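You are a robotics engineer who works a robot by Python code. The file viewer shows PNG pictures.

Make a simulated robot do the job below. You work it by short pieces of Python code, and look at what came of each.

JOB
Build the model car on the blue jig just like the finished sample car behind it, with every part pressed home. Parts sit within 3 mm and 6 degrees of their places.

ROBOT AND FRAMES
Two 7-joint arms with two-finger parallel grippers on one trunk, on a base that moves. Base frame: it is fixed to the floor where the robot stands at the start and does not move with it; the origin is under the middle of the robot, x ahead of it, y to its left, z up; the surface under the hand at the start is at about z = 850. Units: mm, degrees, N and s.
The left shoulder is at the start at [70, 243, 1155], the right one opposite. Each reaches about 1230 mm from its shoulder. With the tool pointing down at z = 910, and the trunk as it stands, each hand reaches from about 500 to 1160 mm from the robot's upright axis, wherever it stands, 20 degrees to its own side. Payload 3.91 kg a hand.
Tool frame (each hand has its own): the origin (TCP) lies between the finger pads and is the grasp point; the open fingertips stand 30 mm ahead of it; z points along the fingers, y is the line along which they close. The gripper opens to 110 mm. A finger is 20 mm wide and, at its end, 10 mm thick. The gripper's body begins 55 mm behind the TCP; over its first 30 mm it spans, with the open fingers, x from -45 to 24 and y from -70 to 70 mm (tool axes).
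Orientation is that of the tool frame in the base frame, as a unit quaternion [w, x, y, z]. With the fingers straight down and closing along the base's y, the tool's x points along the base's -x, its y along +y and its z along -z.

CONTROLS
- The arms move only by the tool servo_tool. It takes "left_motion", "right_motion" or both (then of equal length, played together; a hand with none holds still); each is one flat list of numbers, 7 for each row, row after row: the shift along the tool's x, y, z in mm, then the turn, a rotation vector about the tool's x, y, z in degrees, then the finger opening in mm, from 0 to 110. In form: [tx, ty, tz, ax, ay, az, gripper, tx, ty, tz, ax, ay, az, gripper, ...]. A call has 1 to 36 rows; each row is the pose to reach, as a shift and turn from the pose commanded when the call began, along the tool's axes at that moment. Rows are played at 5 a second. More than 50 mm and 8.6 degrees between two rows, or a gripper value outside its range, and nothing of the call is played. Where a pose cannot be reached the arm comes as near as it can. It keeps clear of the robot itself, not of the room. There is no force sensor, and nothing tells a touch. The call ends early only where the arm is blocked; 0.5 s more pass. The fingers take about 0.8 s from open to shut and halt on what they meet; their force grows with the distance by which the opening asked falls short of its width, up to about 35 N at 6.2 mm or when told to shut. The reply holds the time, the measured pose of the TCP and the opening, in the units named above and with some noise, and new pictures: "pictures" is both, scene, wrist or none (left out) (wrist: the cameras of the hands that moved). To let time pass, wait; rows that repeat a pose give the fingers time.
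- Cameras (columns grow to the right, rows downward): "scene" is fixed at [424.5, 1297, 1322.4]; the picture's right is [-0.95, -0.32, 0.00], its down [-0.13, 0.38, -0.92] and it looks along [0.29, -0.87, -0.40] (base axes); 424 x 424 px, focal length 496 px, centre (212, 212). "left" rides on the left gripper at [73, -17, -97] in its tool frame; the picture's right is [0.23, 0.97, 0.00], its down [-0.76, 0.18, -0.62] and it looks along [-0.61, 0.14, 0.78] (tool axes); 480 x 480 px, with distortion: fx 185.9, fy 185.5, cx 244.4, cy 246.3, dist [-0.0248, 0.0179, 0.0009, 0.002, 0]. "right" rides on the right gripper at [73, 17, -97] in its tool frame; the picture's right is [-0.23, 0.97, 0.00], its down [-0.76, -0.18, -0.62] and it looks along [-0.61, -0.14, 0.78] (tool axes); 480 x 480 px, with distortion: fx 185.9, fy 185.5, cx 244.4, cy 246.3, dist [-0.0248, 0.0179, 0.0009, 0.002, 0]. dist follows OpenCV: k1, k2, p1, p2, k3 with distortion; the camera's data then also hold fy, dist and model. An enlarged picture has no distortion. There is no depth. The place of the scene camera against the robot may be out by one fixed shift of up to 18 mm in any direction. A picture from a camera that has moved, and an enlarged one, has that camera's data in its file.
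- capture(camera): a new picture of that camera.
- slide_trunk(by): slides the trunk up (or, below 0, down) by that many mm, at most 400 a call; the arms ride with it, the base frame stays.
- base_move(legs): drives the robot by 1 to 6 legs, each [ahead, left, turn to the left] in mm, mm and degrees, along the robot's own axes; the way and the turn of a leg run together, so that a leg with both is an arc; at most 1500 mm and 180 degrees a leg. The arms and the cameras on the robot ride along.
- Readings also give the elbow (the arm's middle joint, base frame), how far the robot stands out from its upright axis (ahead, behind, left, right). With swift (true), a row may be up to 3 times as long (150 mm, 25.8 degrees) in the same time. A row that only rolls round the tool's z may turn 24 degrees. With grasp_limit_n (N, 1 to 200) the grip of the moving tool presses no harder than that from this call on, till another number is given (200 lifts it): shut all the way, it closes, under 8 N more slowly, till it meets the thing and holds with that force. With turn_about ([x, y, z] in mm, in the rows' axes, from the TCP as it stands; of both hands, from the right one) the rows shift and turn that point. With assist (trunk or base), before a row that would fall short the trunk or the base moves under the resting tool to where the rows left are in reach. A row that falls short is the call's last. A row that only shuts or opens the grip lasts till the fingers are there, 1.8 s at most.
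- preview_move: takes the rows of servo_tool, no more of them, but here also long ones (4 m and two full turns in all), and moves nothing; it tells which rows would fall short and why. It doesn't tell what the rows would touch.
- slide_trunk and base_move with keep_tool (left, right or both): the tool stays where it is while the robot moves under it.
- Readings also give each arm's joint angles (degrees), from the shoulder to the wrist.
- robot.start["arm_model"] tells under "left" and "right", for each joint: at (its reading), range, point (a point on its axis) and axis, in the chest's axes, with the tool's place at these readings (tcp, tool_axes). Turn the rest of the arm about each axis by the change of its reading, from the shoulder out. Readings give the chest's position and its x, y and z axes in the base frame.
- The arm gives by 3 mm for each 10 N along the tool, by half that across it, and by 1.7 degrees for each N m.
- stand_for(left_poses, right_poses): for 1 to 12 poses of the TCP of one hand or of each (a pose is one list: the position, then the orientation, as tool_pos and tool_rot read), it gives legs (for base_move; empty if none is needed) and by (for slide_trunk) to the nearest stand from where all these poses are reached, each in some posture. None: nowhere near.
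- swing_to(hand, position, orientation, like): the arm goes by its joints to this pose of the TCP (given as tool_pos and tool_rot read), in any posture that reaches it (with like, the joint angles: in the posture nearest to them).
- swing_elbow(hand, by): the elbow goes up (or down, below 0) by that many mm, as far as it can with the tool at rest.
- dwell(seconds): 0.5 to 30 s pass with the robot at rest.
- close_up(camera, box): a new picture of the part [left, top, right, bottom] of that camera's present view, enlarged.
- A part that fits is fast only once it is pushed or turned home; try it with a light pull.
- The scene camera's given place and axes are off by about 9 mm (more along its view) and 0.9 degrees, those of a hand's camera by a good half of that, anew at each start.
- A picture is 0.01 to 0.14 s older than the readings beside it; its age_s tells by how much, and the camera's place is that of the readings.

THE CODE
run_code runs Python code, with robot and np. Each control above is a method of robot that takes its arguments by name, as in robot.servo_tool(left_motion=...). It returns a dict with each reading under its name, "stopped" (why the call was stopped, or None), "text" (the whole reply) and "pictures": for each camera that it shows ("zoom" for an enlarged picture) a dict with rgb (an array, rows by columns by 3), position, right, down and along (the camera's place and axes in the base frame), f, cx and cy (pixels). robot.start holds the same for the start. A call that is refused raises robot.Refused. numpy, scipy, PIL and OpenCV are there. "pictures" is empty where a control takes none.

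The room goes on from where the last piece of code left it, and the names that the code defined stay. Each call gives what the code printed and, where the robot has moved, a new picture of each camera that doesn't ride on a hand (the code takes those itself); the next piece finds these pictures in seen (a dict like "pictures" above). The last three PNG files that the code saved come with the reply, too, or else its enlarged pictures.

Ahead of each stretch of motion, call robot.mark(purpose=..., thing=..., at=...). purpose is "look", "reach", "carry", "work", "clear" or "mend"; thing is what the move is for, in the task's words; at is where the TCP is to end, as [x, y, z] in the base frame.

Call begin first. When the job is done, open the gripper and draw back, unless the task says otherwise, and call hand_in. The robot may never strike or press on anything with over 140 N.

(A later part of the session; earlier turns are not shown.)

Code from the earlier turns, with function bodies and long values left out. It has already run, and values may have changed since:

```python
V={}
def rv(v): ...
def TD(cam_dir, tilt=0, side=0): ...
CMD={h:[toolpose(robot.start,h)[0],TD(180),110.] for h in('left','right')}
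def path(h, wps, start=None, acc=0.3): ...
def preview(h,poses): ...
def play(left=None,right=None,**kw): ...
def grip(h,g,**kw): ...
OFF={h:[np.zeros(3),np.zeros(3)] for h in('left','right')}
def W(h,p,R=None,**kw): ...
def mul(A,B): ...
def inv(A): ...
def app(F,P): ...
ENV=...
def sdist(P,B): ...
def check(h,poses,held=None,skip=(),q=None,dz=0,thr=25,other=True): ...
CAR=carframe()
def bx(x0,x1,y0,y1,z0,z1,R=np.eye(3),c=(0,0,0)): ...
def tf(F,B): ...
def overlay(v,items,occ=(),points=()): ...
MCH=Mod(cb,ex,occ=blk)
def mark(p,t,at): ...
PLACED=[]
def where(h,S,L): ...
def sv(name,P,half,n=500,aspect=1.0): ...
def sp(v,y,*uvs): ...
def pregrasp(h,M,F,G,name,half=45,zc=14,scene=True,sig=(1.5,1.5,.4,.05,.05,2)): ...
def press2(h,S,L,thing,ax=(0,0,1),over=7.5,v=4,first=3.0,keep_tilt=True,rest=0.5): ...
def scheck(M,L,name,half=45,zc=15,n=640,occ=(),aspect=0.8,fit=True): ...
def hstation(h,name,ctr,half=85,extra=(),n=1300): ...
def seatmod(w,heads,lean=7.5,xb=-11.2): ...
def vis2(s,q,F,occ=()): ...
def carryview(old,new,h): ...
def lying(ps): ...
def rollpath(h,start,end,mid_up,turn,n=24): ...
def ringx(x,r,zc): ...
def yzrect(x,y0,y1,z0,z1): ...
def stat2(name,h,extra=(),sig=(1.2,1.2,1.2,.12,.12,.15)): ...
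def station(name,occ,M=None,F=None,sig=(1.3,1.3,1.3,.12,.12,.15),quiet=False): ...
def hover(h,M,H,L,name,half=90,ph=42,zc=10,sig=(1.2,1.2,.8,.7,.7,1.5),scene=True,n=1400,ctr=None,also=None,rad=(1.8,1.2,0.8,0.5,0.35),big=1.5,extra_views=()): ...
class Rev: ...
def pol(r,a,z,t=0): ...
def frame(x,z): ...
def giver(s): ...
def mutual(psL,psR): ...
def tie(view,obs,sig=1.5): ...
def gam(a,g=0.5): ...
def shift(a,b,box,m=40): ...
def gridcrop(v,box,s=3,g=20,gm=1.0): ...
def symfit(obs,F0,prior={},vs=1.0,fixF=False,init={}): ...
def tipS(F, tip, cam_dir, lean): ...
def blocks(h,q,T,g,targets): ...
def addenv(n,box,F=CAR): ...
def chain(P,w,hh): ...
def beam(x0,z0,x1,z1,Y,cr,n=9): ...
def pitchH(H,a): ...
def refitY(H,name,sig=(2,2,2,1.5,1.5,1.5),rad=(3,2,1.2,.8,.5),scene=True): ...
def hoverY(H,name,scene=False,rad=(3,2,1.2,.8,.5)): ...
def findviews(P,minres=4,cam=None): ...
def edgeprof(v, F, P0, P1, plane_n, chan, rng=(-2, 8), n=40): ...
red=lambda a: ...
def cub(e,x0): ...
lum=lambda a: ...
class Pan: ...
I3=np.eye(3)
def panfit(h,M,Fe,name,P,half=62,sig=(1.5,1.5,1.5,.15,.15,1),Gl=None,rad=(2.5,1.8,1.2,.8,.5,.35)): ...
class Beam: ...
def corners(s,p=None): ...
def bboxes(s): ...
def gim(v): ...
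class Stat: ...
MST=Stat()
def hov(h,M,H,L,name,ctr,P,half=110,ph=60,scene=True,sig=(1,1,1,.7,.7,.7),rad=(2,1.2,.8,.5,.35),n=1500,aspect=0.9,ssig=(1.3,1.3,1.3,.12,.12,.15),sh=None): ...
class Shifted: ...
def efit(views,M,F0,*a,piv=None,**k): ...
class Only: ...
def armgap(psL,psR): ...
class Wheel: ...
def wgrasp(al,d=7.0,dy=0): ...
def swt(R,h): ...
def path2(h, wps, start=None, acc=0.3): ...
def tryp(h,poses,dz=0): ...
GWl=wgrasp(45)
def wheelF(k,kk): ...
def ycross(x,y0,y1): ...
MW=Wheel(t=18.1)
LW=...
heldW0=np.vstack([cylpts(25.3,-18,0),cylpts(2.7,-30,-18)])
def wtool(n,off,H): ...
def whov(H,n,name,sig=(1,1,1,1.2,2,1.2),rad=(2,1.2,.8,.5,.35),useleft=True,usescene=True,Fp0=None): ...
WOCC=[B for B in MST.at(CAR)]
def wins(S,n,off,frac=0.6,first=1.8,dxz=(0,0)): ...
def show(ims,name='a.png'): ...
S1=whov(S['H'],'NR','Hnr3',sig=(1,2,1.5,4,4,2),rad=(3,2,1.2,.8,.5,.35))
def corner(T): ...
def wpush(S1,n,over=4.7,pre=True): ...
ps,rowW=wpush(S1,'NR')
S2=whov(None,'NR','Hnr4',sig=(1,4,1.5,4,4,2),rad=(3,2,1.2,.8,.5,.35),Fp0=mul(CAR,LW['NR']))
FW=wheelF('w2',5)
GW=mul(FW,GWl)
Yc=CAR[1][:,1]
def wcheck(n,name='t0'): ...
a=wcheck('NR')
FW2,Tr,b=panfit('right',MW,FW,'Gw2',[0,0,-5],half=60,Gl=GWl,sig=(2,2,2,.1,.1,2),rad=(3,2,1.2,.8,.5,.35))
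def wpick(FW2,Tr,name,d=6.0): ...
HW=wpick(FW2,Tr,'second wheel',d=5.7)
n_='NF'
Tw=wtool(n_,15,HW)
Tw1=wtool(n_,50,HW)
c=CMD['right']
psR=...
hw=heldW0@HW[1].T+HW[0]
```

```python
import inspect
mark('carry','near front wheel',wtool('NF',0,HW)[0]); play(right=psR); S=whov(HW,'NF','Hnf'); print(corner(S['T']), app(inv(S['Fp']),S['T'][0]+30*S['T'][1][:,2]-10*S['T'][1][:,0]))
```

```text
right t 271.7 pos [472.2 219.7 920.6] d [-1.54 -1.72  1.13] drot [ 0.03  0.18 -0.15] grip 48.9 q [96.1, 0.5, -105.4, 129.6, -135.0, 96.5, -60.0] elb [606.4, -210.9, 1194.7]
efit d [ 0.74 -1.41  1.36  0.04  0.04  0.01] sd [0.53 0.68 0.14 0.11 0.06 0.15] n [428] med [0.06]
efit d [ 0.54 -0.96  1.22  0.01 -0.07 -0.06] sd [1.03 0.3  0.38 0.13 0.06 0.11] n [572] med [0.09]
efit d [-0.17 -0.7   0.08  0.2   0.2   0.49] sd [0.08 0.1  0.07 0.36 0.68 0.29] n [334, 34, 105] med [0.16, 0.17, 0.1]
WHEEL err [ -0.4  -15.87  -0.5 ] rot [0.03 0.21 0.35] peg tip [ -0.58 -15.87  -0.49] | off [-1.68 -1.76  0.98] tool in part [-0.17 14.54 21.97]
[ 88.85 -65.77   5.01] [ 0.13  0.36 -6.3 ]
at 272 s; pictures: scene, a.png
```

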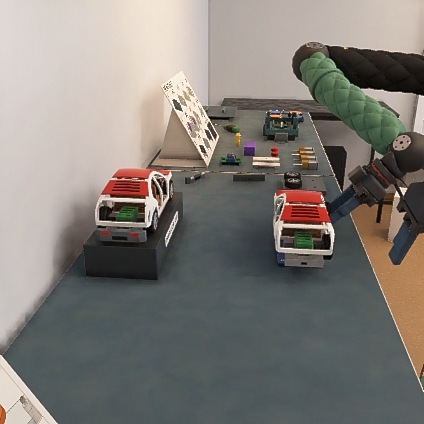

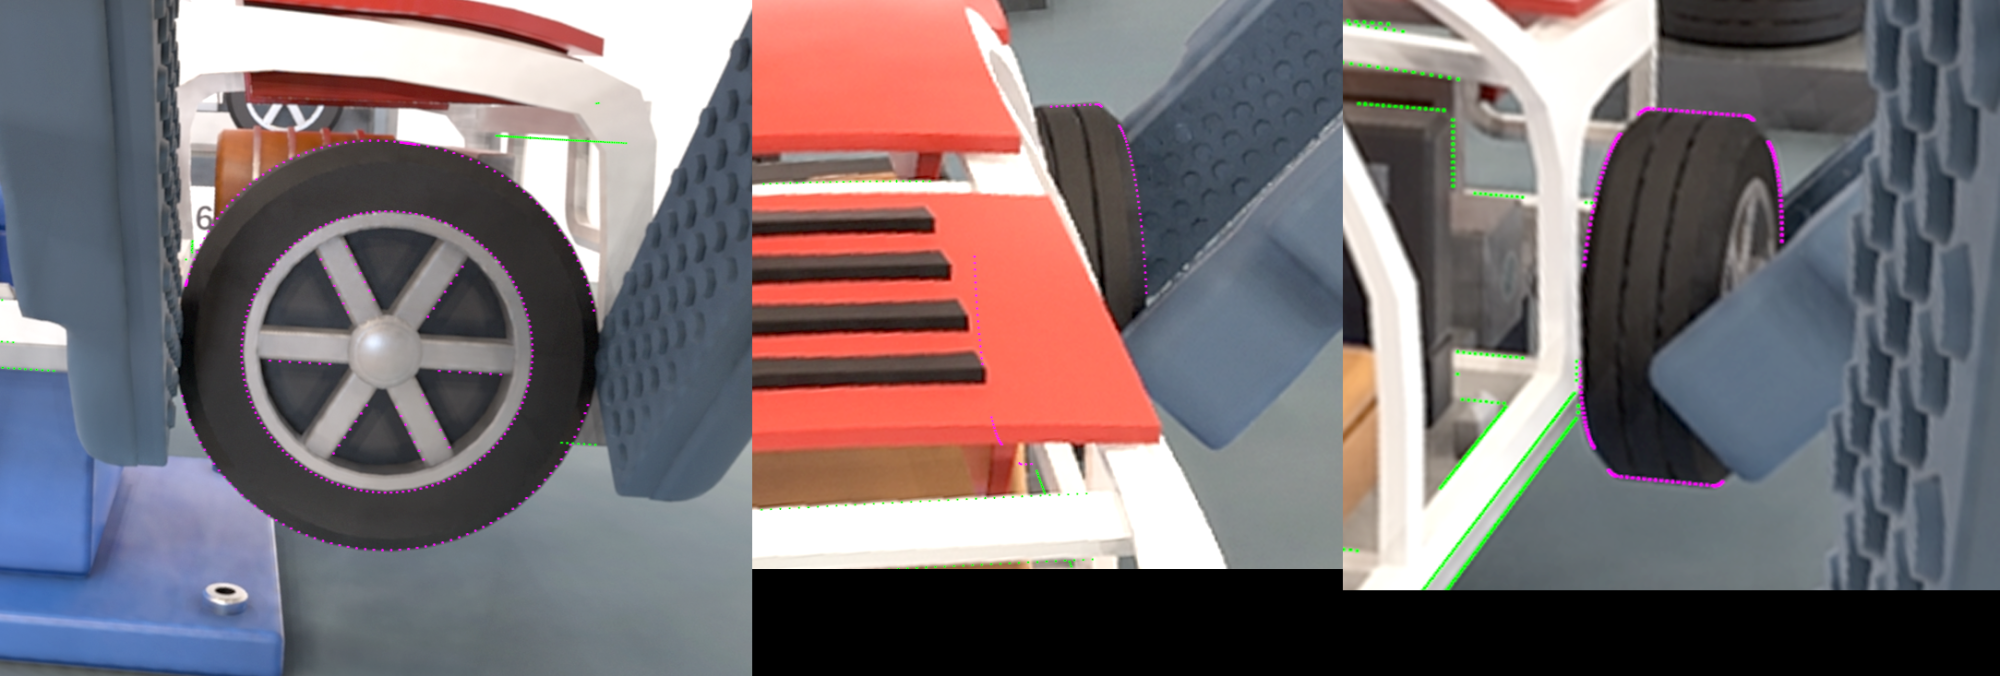

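```python
ps=wins(S,'NF',5.6);print(len(ps));play(right=ps);S=whov(S['H'],'NF','Hnf2');print(corner(S['T']))
```

```text
5
right t 273.0 pos [481.3 221.1 921.3] d [-2.55 -2.2   1.33] drot [-0.05  0.2  -0.35] grip 48.9 q [96.3, 0.9, -105.4, 128.7, -134.8, 95.7, -60.8] elb [607.5, -215.4, 1199.4]
efit d [-0.18 -1.35  0.03  0.03  0.07 -0.02] sd [0.44 0.59 0.12 0.11 0.06 0.14] n [473] med [0.03]
efit d [ 0.55 -0.94  1.28  0.01 -0.07 -0.06] sd [1.04 0.3  0.38 0.13 0.06 0.11] n [559] med [0.09]
efit d [-0.02 -0.3  -0.01  0.47  0.06 -0.24] sd [0.09 0.11 0.08 0.41 0.72 0.28] n [334, 12, 73] med [0.12, 0.13, 0.09]
WHEEL err [-0.03 -6.02  0.22] rot [ 0.42  0.24 -0.07] peg tip [ 0.01 -6.02  0.44] | off [-1.79 -1.71  1.24] tool in part [-0.08 14.73 21.54]
[ 89.25 -55.61   5.74]
at 273 s; pictures: scene, a.png
```

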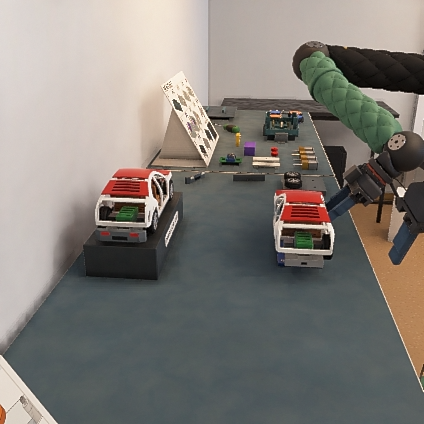

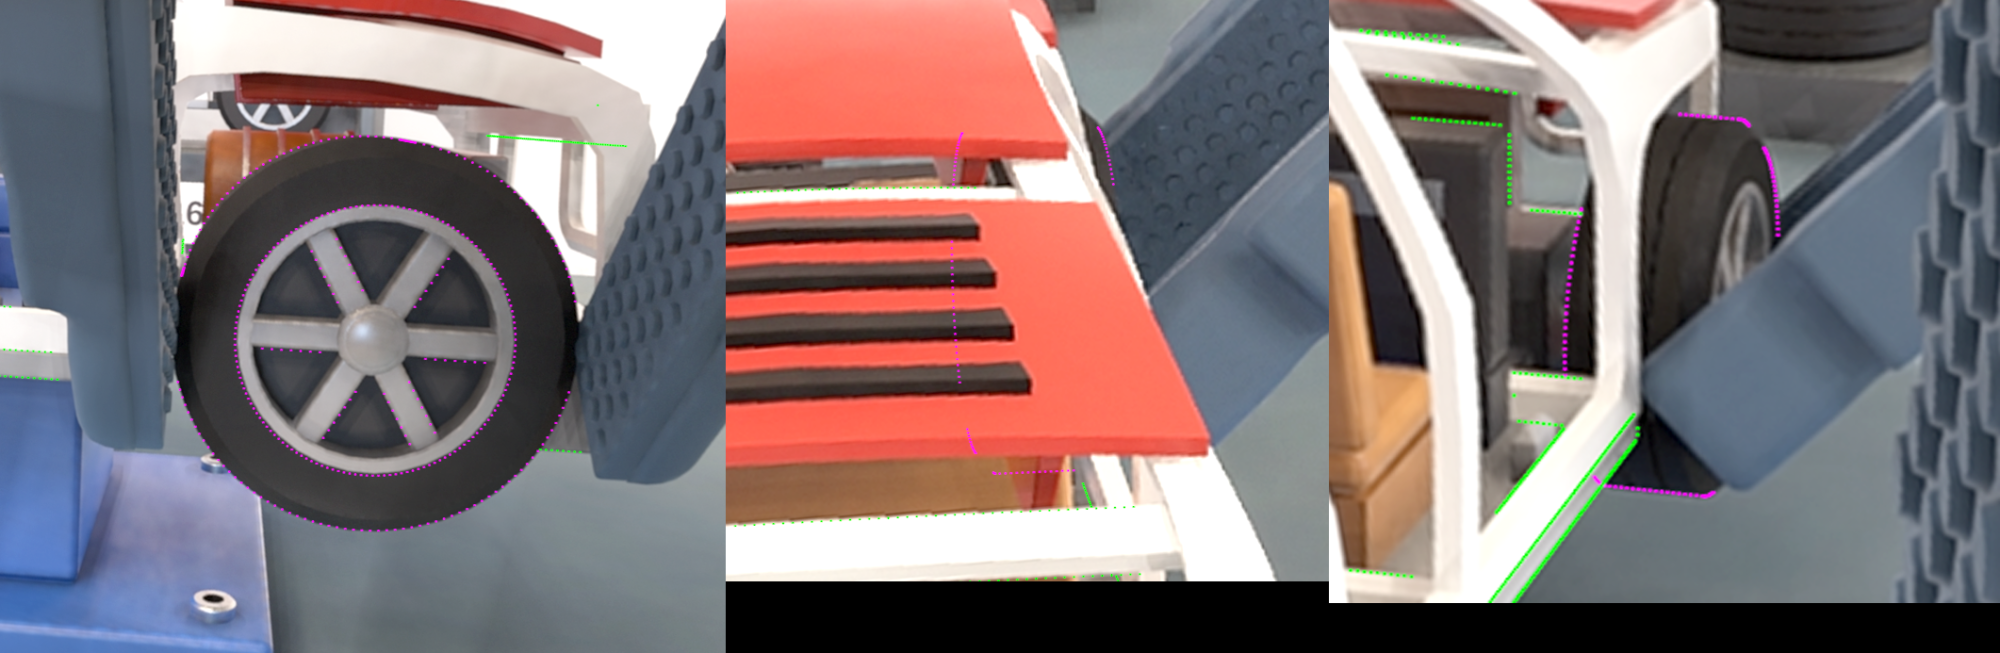

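```python
ks=list(V.keys());print(ks[-30:])
print(S1['e'],S1['r'])
```

```text
['Ghd2', 'Gw4b', 'Ihd', 'Hhd', 'Hhds', 'Hhd2', 'Hhd2s', 'Hhd3', 'Hhd3s', 'Iw4', 'Iw4b', 'Hnr', 'Hnrs', 'Hnrl', 'Hnr2', 'Hnr2s', 'Hnr2l', 'Hnr3', 'Hnr3s', 'Hnr3l', 'Hnr4', 'Hnr4s', 'Hnr4l', 'Gw2', 'Hnf', 'Hnfs', 'Hnfl', 'Hnf2', 'Hnf2s', 'Hnf2l']
[ 0.01 -6.31 -4.59] [ 9.6   0.65 -0.29]
at 273 s; pictures: none, as the robot has not moved
```

```python
mark('work','near front wheel',S['T'][0]);grip('right',55)
S1=whov(S['H'],'NF','Hnf3',sig=(1,2,1.5,4,4,2),rad=(3,2,1.2,.8,.5,.35))
```

```text
right t 274.0 pos [481.4 220.7 921.6] d [-2.45 -2.6   1.63] drot [-0.17 -0.07 -0.29] grip 54.6 q [96.4, 0.7, -105.5, 128.6, -134.9, 96.0, -60.7] elb [607.9, -216.8, 1198.8]
efit d [-0.75 -1.04  2.08 -0.03  0.12 -0.06] sd [0.32 0.57 0.14 0.11 0.06 0.14] n [473] med [0.13]
efit d [ 0.29 -0.83  1.08  0.04 -0.08 -0.06] sd [0.99 0.3  0.37 0.14 0.06 0.11] n [524] med [0.1]
efit d [-1.2  -2.29 -1.04 -6.74 -4.9   1.22] sd [0.1  0.18 0.14 0.83 0.77 0.54] n [170, 29] med [0.14, 0.37]
WHEEL err [-0.62 -7.4  -0.59] rot [-5.97 -4.95  1.01] peg tip [-1.01 -7.57 -3.73] | off [-0.89 -1.99  1.35] tool in part [ 1.91 13.25 20.97]
at 274 s; pictures: scene, a.png
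```

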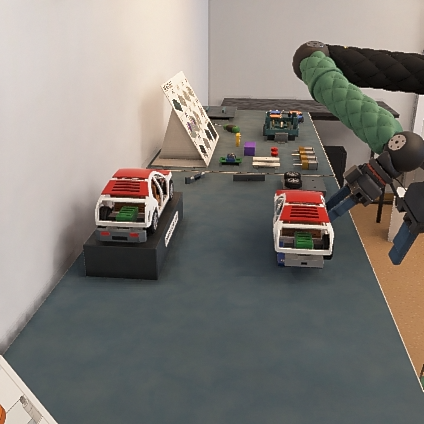

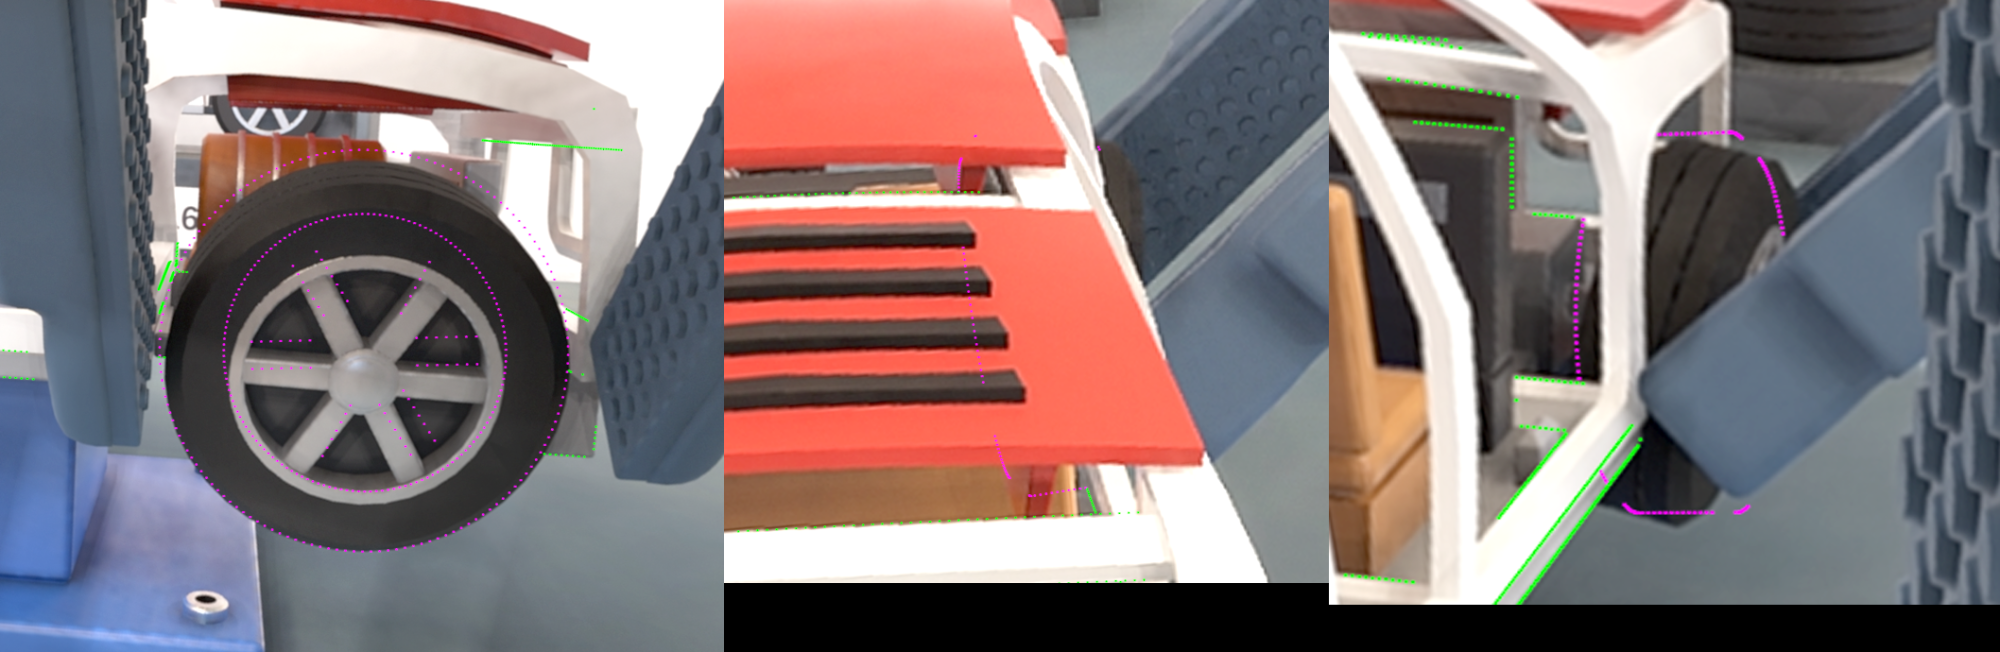

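```python
def drooped(n,off=6.2,a=9.6):
    L=LW[n];s=1 if n[0]=='N' else -1
    return mul(CAR,(L[0]+off*L[1][:,2]+[0,0,-4.6*a/9.6],rv([s*a,0,0])@L[1]))
S1=whov(None,'NF','Hnf3',sig=(1,2,1.5,4,4,2),rad=(3,2,1.2,.8,.5,.35),Fp0=drooped('NF'))
ps,rowW=wpush(S1,'NF');print(corner(S1['T']))
for p,R,g in ps:print(app(inv(CAR),p+S1['T'][0]-S1['c'][0]+30*R[:,2]-10*R[:,0]),g)
```

```text
efit d [-0.59 -0.6   2.02 -0.01  0.12 -0.04] sd [0.24 0.43 0.13 0.11 0.06 0.14] n [478] med [0.18]
efit d [ 0.31 -0.74  1.03  0.03 -0.08 -0.04] sd [1.02 0.31 0.38 0.14 0.06 0.11] n [532] med [0.11]
efit d [-0.1  -0.06  0.06  0.38  0.43 -0.06] sd [0.11 0.15 0.1  0.5  0.82 0.47] n [342, 19, 51] med [0.12, 0.09, 0.07]
WHEEL err [-0.1  -6.26 -4.54] rot [ 9.98  0.43 -0.09] peg tip [-0.03 -6.71  0.66] | off [-1.37 -1.92  1.43] tool in part [ 0.2  22.87 17.34]
[ 89.72 -55.17   6.08]
[ 88.93 -60.19   5.11] 55
[ 88.93 -66.48   2.84] 55
[ 88.93 -66.98   0.57] 42
[ 88.93 -66.98   0.57] 30
[ 88.93 -64.68   0.57] 30
[ 88.93 -62.68   0.57] 30
[ 88.93 -61.48   2.84] 30
[ 88.93 -60.18   5.11] 30
[ 88.93 -58.2    5.11] 30
[ 88.93 -56.22   5.11] 30
[ 88.93 -53.87   4.32] 30
[ 88.93 -51.52   3.54] 30
[ 88.93 -51.52   3.54] 30
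at 274 s; pictures: a.png
```

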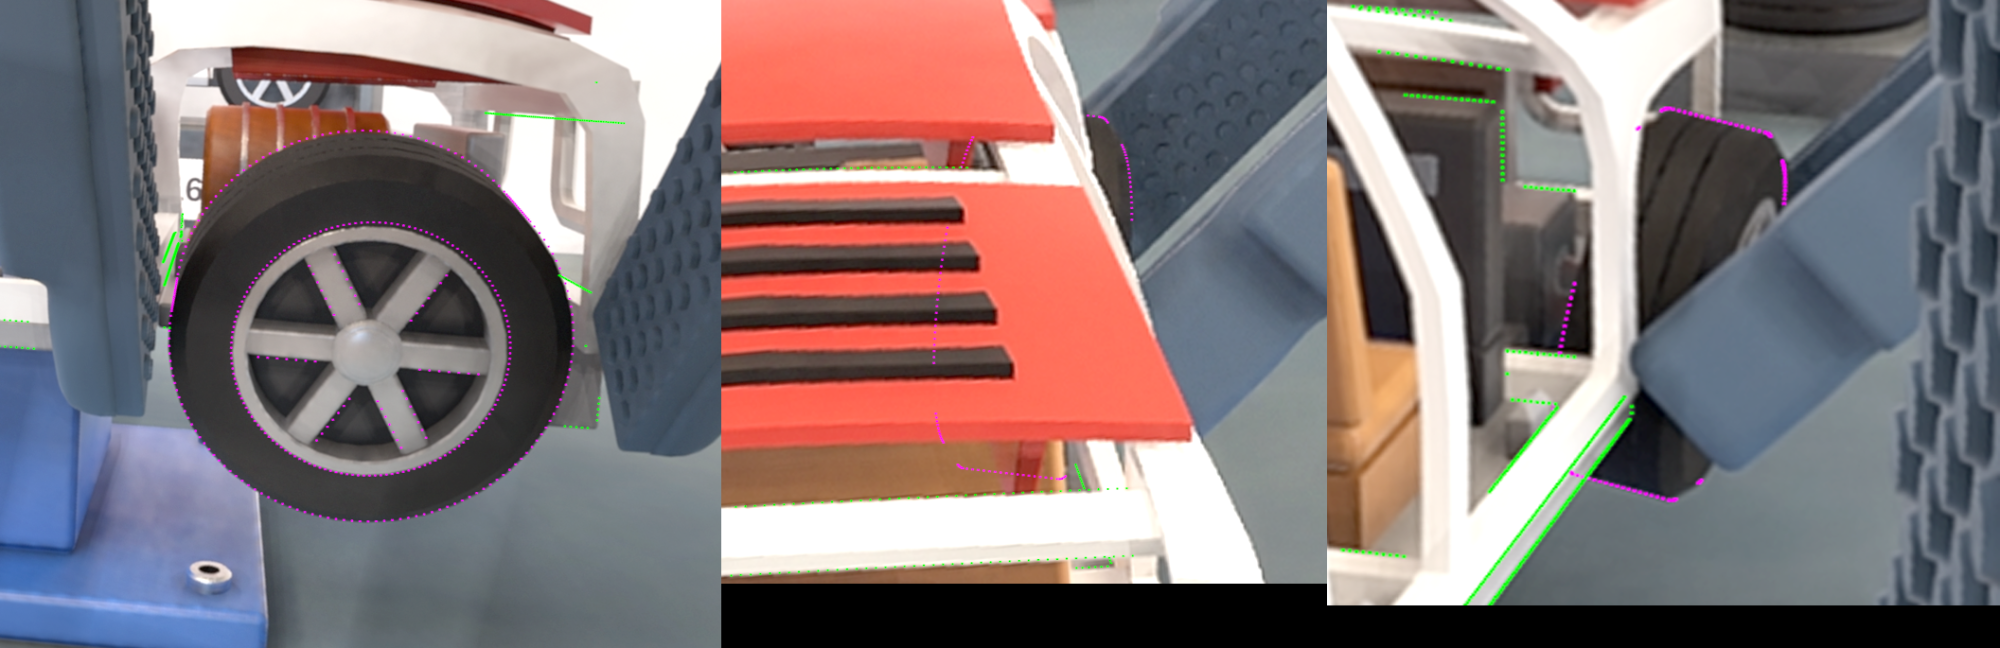

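```python
mark('work','near front wheel',wtool('NF',0,HW)[0]);play(right=ps)
S2=whov(None,'NF','Hnf4',sig=(1,4,1.5,4,4,2),rad=(3,2,1.2,.8,.5,.35),Fp0=mul(CAR,LW['NF']));print(corner(S2['T']))
```

```text
right t 276.9 pos [482.6 221.1 921.7] d [-4.71 -3.55  4.22] drot [-0.16  0.03 -0.03] grip 29.9 q [96.5, 0.7, -105.6, 128.4, -134.8, 95.4, -60.9] elb [607.9, -216.8, 1198.8]
efit d [-0.81 -0.3   1.01 -0.01  0.12 -0.03] sd [0.24 0.71 0.15 0.11 0.06 0.14] n [530] med [0.11]
efit d [ 0.06 -0.69  0.7   0.03 -0.14 -0.05] sd [1.   0.3  0.37 0.14 0.06 0.11] n [533] med [0.1]
efit d [ 0.27 -0.01  0.02  0.92  8.74  0.3 ] sd [0.11 0.11 0.08 0.46 0.56 0.26] n [225, 75] med [0.2, 0.01]
WHEEL err [ 0.27 -0.01  0.02] rot [0.92 8.74 0.3 ] peg tip [ 0.16 -0.02  0.51] | off [-4.78 -2.28  2.86] tool in part [-3.27 13.99 26.79]
[ 88.68 -54.95   4.92]
at 277 s; pictures: scene, a.png
```

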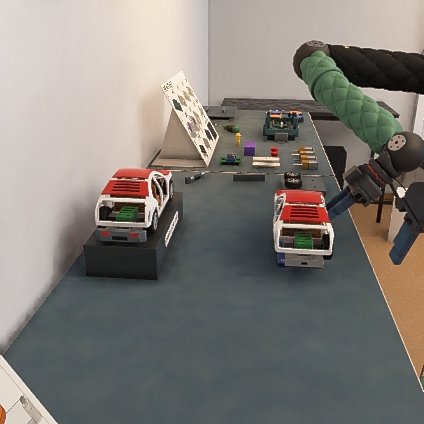

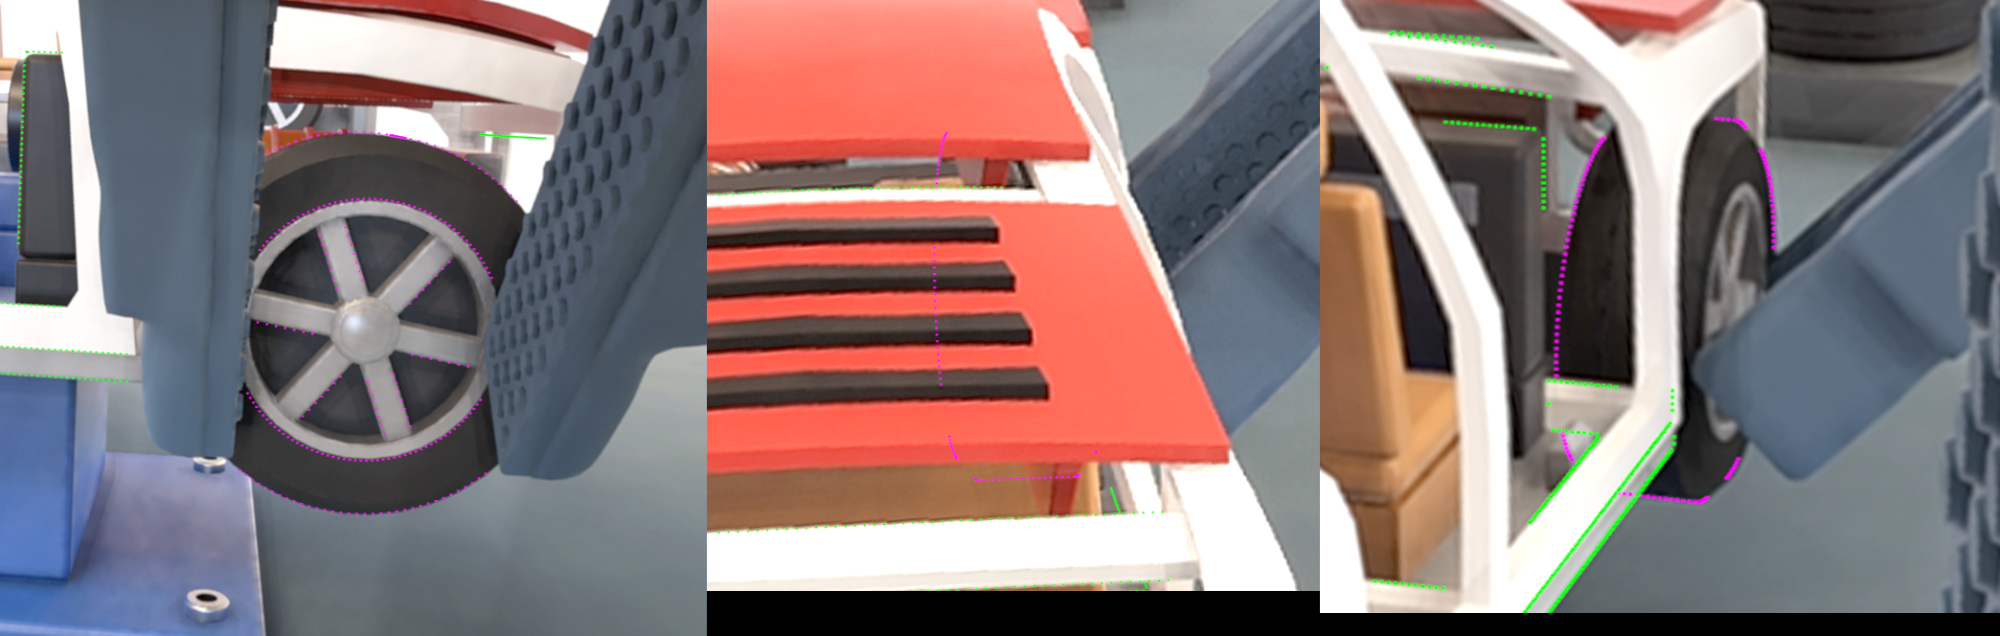

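```python
def wturn(S2,n,a,N=4):
    c=CMD['right'];Pc=app(CAR,LW[n][0])-(S2['T'][0]-c[0]);ps=[]
    for k in range(1,N+1):
        D=rv(CAR[1][:,1]*a*(1-np.cos(np.pi*k/N))/2);ps.append((Pc+D@(c[0]-Pc),D@c[1],c[2]))
    return ps
ps=wturn(S2,'NF',-9);print(preview('right',ps))
play(right=ps)
S2=whov(None,'NF','Hnf5',sig=(1,4,1.5,4,4,2),rad=(3,2,1.2,.8,.5,.35),Fp0=mul(CAR,(LW['NF'][0],rv([0,3,0])@LW['NF'][1])));print(corner(S2['T']))
```

```text
every row is in reach
right t 278.0 pos [480.3 225.  921.1] d [-6.53 -1.77  3.91] drot [ 0.19  0.57 -0.11] grip 30.0 q [98.4, -2.4, -106.5, 126.3, -129.8, 99.0, -64.8] elb [604.6, -182.6, 1220.6]
efit d [-0.48 -0.22  0.1  -0.02 -0.08  0.01] sd [0.23 0.73 0.14 0.11 0.06 0.15] n [475] med [0.07]
efit d [ 0.07 -0.77  0.71  0.04 -0.13 -0.06] sd [1.   0.3  0.37 0.14 0.06 0.11] n [535] med [0.1]
efit d [ 0.38  0.08 -0.05  1.15  5.96  0.29] sd [0.1  0.12 0.08 0.47 0.55 0.29] n [224, 68] med [0.2, 0.01]
WHEEL err [ 0.38  0.08 -0.05] rot [1.14 8.96 0.32] peg tip [0.26 0.07 0.55] | off [-4.75 -1.63  2.49] tool in part [-6.12 13.06 26.65]
[ 87.97 -54.9    4.21]
at 278 s; pictures: scene, a.png
```

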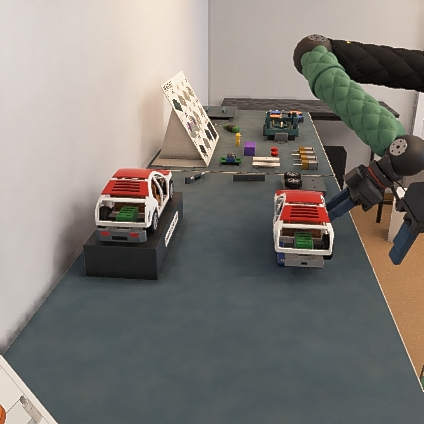

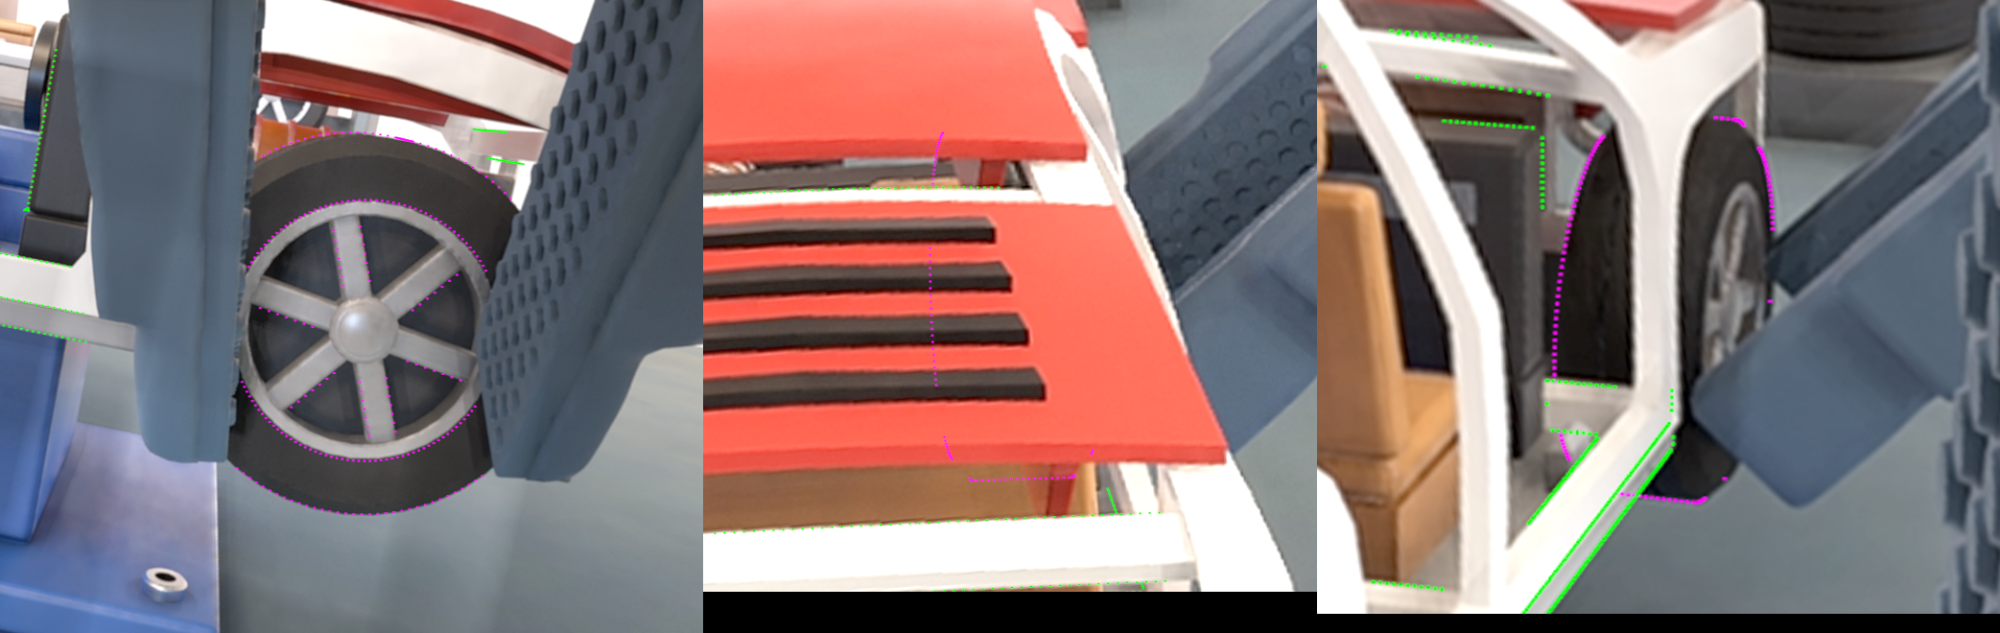

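```python
ax=CAR[1]@LW['NF'][1][:,2];c=CMD['right']
mark('clear','near front wheel',c[0]+ax*9)
play(right=path('right',[dict(p=c[0]+ax*9+[0,0,1.5],v=5)]))
S3=whov(None,'NF','Hnf6',sig=(1,4,1.5,4,4,2),rad=(3,2,1.2,.8,.5,.35),Fp0=S2['Fp']);print(corner(S3['T']))
```

```text
right t 278.8 pos [475.9 224.  920.5] d [-2.15 -0.8   1.81] drot [ 0.07  0.16 -0.01] grip 30.0 q [98.5, -2.7, -106.6, 127.0, -129.9, 99.8, -64.0] elb [604.7, -183.3, 1217.2]
efit d [-0.17 -1.08  0.63  0.01  0.05 -0.  ] sd [0.23 0.76 0.14 0.11 0.06 0.15] n [465] med [0.08]
efit d [ 0.05 -0.82  0.75  0.03 -0.13 -0.06] sd [1.01 0.3  0.37 0.14 0.06 0.11] n [537] med [0.11]
efit d [-0.18 -0.22  0.1  -0.45  0.24 -0.14] sd [0.1  0.1  0.08 0.43 0.51 0.26] n [232, 89] med [0.25, 0.09]
WHEEL err [ 0.2  -0.15  0.04] rot [0.7  9.19 0.14] peg tip [ 0.15 -0.15  0.41] | off [-0.95 -0.69  0.87] tool in part [-5.96 12.68 31.64]
[ 87.9  -59.88   4.32]
at 279 s; pictures: scene, a.png
```

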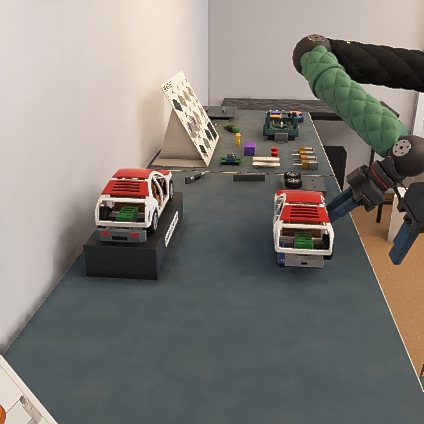

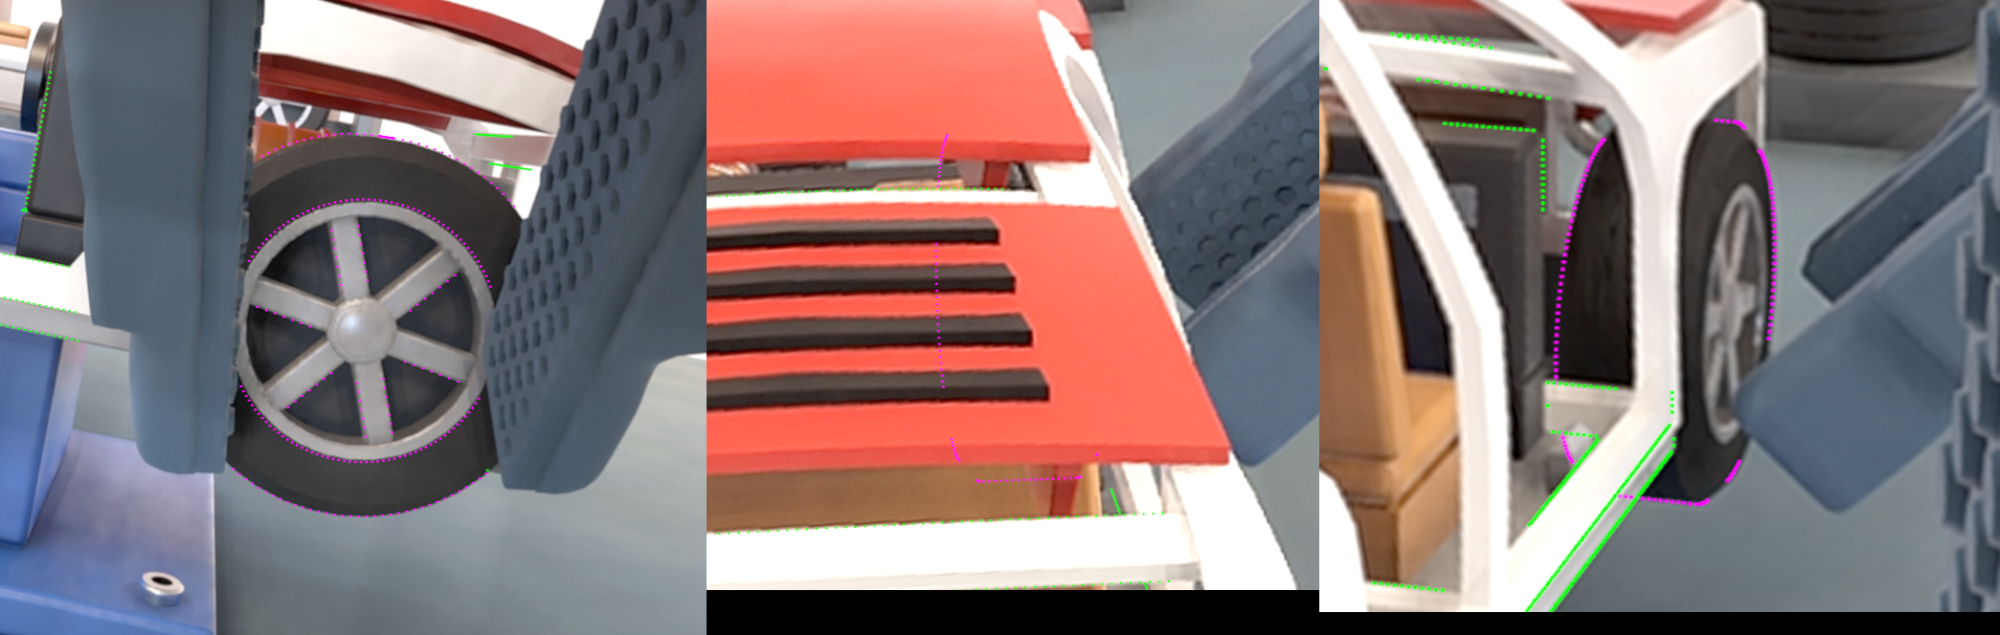

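```python
for nm,M in(('MCH',MCH),('MST',MST)):
    print(nm)
    for c,R,hh in M.at((np.zeros(3),I3)):
        if np.allclose(R,I3,atol=1e-3):print('  ',np.round(c-hh,1),np.round(c+hh,1))
        else:print('  rot',np.round(c,1),np.round(hh,1))
print('WOCC');
for B in WOCC:
    c,R,hh=B;print(app(inv(CAR),c),hh)
print(findviews(app(CAR,[89,-38,5])))
show([gam(V['Hnf6']['rgb'],.7)])
```

```text
4. ] [3.7 7.1 1.7]
  rot [-111.6   18.7   53.8] [3.7 6.6 1.7]
  rot [-110.9   31.4   53.4] [3.7 7.1 1.7]
  rot [122.2 -35.3  33.5] [2.4 7.2 2.4]
  rot [122.7 -21.3  33.5] [2.4 7.8 2.4]
  rot [122.9  -7.3  33.4] [2.4 7.2 2.4]
  rot [122.9   6.7  33.4] [2.4 7.8 2.4]
  rot [122.7  20.7  33.4] [2.4 7.2 2.4]
  rot [122.3  34.7  33.5] [2.4 7.8 2.4]
WOCC
[-110.12   44.34   54.06] [7.66 5.   2.75]
[-97.96  41.02  61.37] [7.71 5.   2.75]
[-85.81  38.08  67.85] [7.21 5.   2.75]
[-73.65  35.85  72.8 ] [6.92 5.   2.75]
[-61.49  34.44  76.28] [6.64 5.   2.75]
[-49.33  33.74  78.41] [6.54 5.   2.75]
[-37.17  33.4   79.59] [6.49 5.   2.75]
[-25.02  33.46  79.67] [6.49 5.   2.75]
[-12.86  34.06  78.63] [6.54 5.   2.75]
[-0.7  35.22 76.46] [6.68 5.   2.75]
[11.46 37.18 72.4 ] [7.15 5.   2.75]
[23.62 39.95 66.37] [7.51 5.   2.75]
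[35.77 43.6  58.57] [8.22 5.   2.75]
[47.93 47.34 50.39] [7.72 5.   2.75]
[60.09 49.42 45.75] [6.56 5.   2.75]
[72.25 50.11 44.67] [6.49 5.   2.75]
[84.41 50.42 44.19] [6.49 5.   2.75]
[96.56 50.14 43.  ] [6.55 5.   2.75]
[108.72  48.99  40.73] [6.68 5.   2.75]
[-110.12   48.84   49.56] [7.66 2.5  3.5 ]
[-97.96  45.52  56.87] [7.71 2.5  3.5 ]
[-85.81  42.58  63.35] [7.21 2.5  3.5 ]
[-73.65  40.35  68.3 ] [6.92 2.5  3.5 ]
[-61.49  38.94  71.78] [6.64 2.5  3.5 ]
[-49.33  38.24  73.91] [6.54 2.5  3.5 ]
[-37.17  37.9   75.09] [6.49 2.5  3.5 ]
[-25.02  37.96  75.17] [6.49 2.5  3.5 ]
[-12.86  38.56  74.13] [6.54 2.5  3.5 ]
[-0.7  39.72 71.96] [6.68 2.5  3.5 ]
[11.46 41.68 67.9 ] [7.15 2.5  3.5 ]
[23.62 44.45 61.87] [7.51 2.5  3.5 ]
[35.77 48.1  54.07] [8.22 2.5  3.5 ]
[47.93 51.84 45.89] [7.72 2.5  3.5 ]
[60.09 53.92 41.25] [6.56 2.5  3.5 ]
[72.25 54.61 40.17] [6.49 2.5  3.5 ]
[84.41 54.92 39.69] [6.49 2.5  3.5 ]
[96.56 54.64 38.5 ] [6.55 2.5  3.5 ]
[108.72  53.49  36.23] [6.68 2.5  3.5 ]
[-14.6   53.5   21.45] [16.4  3.5  3.5]
[-17.4   45.75  56.45] [21.11  3.5   3.5 ]
[55.8  53.25 23.45] [18.4  2.5  5.5]
[-64.2   53.5   17.45] [13.82  3.    5.  ]
[-80.2   52.25  38.45] [13.91  3.    5.  ]
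[-112.7    50.     37.95] [22.5  5.  13.5]
[-110.12  -44.34   54.06] [7.66 5.   2.75]
[-97.96 -41.02  61.37] [7.71 5.   2.75]
[-85.81 -38.08  67.85] [7.21 5.   2.75]
[-73.65 -35.85  72.8 ] [6.92 5.   2.75]
[-61.49 -34.44  76.28] [6.64 5.   2.75]
[-49.33 -33.74  78.41] [6.54 5.   2.75]
[-37.17 -33.4   79.59] [6.49 5.   2.75]
[-25.02 -33.46  79.67] [6.49 5.   2.75]
[-12.86 -34.06  78.63] [6.54 5.   2.75]
[ -0.7  -35.22  76.46] [6.68 5.   2.75]
[ 11.46 -37.18  72.4 ] [7.15 5.   2.75]
[ 23.62 -39.95  66.37] [7.51 5.   2.75]
[ 35.77 -43.6   58.57] [8.22 5.   2.75]
[ 47.93 -47.34  50.39] [7.72 5.   2.75]
[ 60.09 -49.42  45.75] [6.56 5.   2.75]
[ 72.25 -50.11  44.67] [6.49 5.   2.75]
[ 84.41 -50.42  44.19] [6.49 5.   2.75]
[ 96.56 -50.14  43.  ] [6.55 5.   2.75]
[108.72 -48.99  40.73] [6.68 5.   2.75]
[-110.12  -48.84   49.56] [7.66 2.5  3.5 ]
[-97.96 -45.52  56.87] [7.71 2.5  3.5 ]
[-85.81 -42.58  63.35] [7.21 2.5  3.5 ]
[-73.65 -40.35  68.3 ] [6.92 2.5  3.5 ]
[-61.49 -38.94  71.78] [6.64 2.5  3.5 ]
[-49.33 -38.24  73.91] [6.54 2.5  3.5 ]
[-37.17 -37.9   75.09] [6.49 2.5  3.5 ]
[-25.02 -37.96  75.17] [6.49 2.5  3.5 ]
[-12.86 -38.56  74.13] [6.54 2.5  3.5 ]
[ -0.7  -39.72  71.96] [6.68 2.5  3.5 ]
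[ 11.46 -41.68  67.9 ] [7.15 2.5  3.5 ]
[ 23.62 -44.45  61.87] [7.51 2.5  3.5 ]
[ 35.77 -48.1   54.07] [8.22 2.5  3.5 ]
[ 47.93 -51.84  45.89] [7.72 2.5  3.5 ]
[ 60.09 -53.92  41.25] [6.56 2.5  3.5 ]
[ 72.25 -54.61  40.17] [6.49 2.5  3.5 ]
[ 84.41 -54.92  39.69] [6.49 2.5  3.5 ]
[ 96.56 -54.64  38.5 ] [6.55 2.5  3.5 ]
[108.72 -53.49  36.23] [6.68 2.5  3.5 ]
[-14.6  -53.5   21.45] [16.4  3.5  3.5]
[-17.4  -45.75  56.45] [21.11  3.5   3.5 ]
[ 55.8  -53.25  23.45] [18.4  2.5  5.5]
[-64.2  -53.5   17.45] [13.82  3.    5.  ]
[-80.2  -52.25  38.45] [13.91  3.    5.  ]
[-112.7   -50.     37.95] [22.5  5.  13.5]
[-139.7     0.     14.95] [ 3. 47.  4.]
[-55.1   0.    2.2] [ 2.4  51.8   2.15]
[-14.6   0.    2.2] [ 3.   51.8   2.15]
[56.15  0.    2.2 ] [ 3.05 51.8   2.15]
[ 1.23 53.5   2.7 ] [59.42  1.7   2.65]
[  1.23 -53.5    2.7 ] [59.42  1.7   2.65]
[122.15   0.     2.7 ] [ 2.85 46.    2.65]
[  2.14 -23.54  76.55] [3.2  4.97 1.5 ]
[  2.14 -14.2   76.86] [3.2  5.37 1.5 ]
[ 2.14 -4.87 77.02] [3.2  4.96 1.5 ]
[ 2.14  4.46 77.02] [3.2  5.37 1.5 ]
[ 2.14 13.8  76.87] [3.2  4.97 1.5 ]
[ 2.14 23.13 76.56] [3.2  5.37 1.5 ]
[-64.05 -23.54  76.43] [3.44 4.97 1.43]
[-64.07 -14.2   76.85] [3.44 5.37 1.43]
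[-64.08  -4.87  77.07] [3.44 4.96 1.43]
[-64.08   4.46  77.07] [3.44 5.37 1.43]
[-64.07  13.8   76.87] [3.44 4.97 1.43]
[-64.05  23.13  76.45] [3.44 5.38 1.43]
[ 54.6  -35.3   46.09] [3.38 7.23 1.97]
[ 55.57 -21.3   46.58] [3.38 7.82 1.97]
[56.08 -7.3  46.84] [3.38 7.2  1.97]
[56.08  6.7  46.84] [3.38 7.81 1.97]
[55.61 20.7  46.6 ] [3.38 7.21 1.97]
[54.64 34.7  46.11] [3.38 7.84 1.97]
[-110.83  -31.94   53.38] [3.65 6.58 1.69]
[-111.53  -19.28   53.78] [3.65 7.12 1.69]
[-111.9    -6.61   53.99] [3.65 6.56 1.69]
[-111.9     6.06   53.99] [3.65 7.11 1.69]
[-111.56   18.72   53.8 ] [3.65 6.56 1.69]
[-110.86   31.39   53.4 ] [3.65 7.13 1.69]
[122.23 -35.3   33.48] [2.44 7.2  2.39]
[122.67 -21.3   33.45] [2.44 7.81 2.39]
[122.9   -7.3   33.43] [2.44 7.2  2.39]
[122.9    6.7   33.43] [2.44 7.8  2.39]
[122.69  20.7   33.45] [2.44 7.2  2.39]
[122.25  34.7   33.48] [2.44 7.81 2.39]
[('L0jig', np.float64(4.1)), ('S0jig', np.float64(4.1)), ('S0r', np.float64(3.0)), ('L0r', np.float64(3.7)), ('L1jig', np.float64(2.7)), ('L4', np.float64(4.0)), ('S4', np.float64(4.6)), ('S5', np.float64(6.0)), ('L6', np.float64(5.2)), ('S6', np.float64(6.0)), ('S7', np.float64(6.0)), ('Hsh', np.float64(7.4)), ('Psh', np.float64(6.1)), ('Psh2', np.float64(6.0)), ('Ssh', np.float64(6.3)), ('Hrad', np.float64(8.3)), ('Hrads', np.float64(6.3)), ('Hda', np.float64(6.9)), ('Hdas', np.float64(4.9)), ('Cda', np.float64(5.6)), ('Kda', np.float64(6.3)), ('Hs2', np.float64(6.2)), ('Cs2', np.float64(6.1)), ('Hs1', np.float64(6.4)), ('Hs1s', np.float64(6.5)), ('Cs1', np.float64(5.0)), ('Cs1s', np.float64(7.2)), ('Hbes', np.float64(4.0)), ('Cbe', np.float64(3.1)), ('Cbes', np.float64(4.0)), ('R1body', np.float64(1.4)), ('Hen', np.float64(6.8)), ('Hens', np.float64(6.1)), ('Ien_c', np.float64(10.0)), ('Cen', np.float64(5.6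)), ('Hsw', np.float64(7.2)), ('Hsw2', np.float64(7.2)), ('Rda', np.float64(6.8)), ('Hsw4', np.float64(5.9)), ('Hsw5', np.float64(5.9)), ('Hsw6', np.float64(6.0)), ('Hsw7', np.float64(6.0)), ('Hbd', np.float64(5.8)), ('Hbds', np.float64(4.4)), ('Hbd2', np.float64(5.8)), ('Hbd2s', np.float64(4.4)), ('Hbd3', np.float64(5.6)), ('Hbd3s', np.float64(4.5)), ('Hbd4', np.float64(5.6)), ('Hbd4s', np.float64(4.5)), ('Scar', np.float64(5.5)), ('Hha', np.float64(4.5)), ('Hhas', np.float64(5.5)), ('Hha2', np.float64(4.3)), ('Hha2s', np.float64(5.6)), ('Hha3', np.float64(4.3)), ('Hha3s', np.float64(5.6)), ('Hha4', np.float64(4.3)), ('Hha4s', np.float64(5.6)), ('Hha5', np.float64(4.3)), ('Hha5s', np.float64(5.6)), ('Hrf', np.float64(4.8)), ('Hrfs', np.float64(5.8)), ('Hrf2', np.float64(4.8)), ('Hrf2s', np.float64(5.8)), ('Hrf3', np.float64(4.8)), ('Hrf3s', np.float64(5.9)), ('Hhd', np.float64(6.2)), ('Hhds', np.float64(5.8)), ('Hhd2', np.float64(6.2)), ('Hhd2s', np.float64(5.8)), ('Hhd3', np.float64(6.2)), ('Hhd3s', np.float64(5.8)), ('Hnr', np.float64(4.9)), ('Hnrl', np.float64(3.9)), ('Hnr2', np.float64(4.8)), ('Hnr2l', np.float64(3.9)), ('Hnr3', np.float64(4.8)), ('Hnr3l', np.float64(3.9)), ('Hnr4', np.float64(4.8)), ('Hnr4l', np.float64(3.9)), ('Hnf', np.float64(7.1)), ('Hnfs', np.float64(7.6)), ('Hnfl', np.float64(4.7)), ('Hnf2', np.float64(7.1)), ('Hnf2s', np.float64(7.6)), ('Hnf2l', np.float64(4.7)), ('Hnf3', np.float64(7.0)), ('Hnf3s', np.float64(7.6)), ('Hnf3l', np.float64(4.7)), ('Hnf4', np.float64(7.0)), ('Hnf4s', np.float64(7.6)), ('Hnf4l', np.float64(4.7)), ('Hnf5', np.float64(7.0)), ('Hnf5s', np.float64(7.6)), ('Hnf5l', np.float64(4.7)), ('Hnf6', np.float64(7.0)), ('Hnf6s', np.float64(7.6)), ('Hnf6l', np.float64(4.7))]
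at 279 s; pictures: a.png
```

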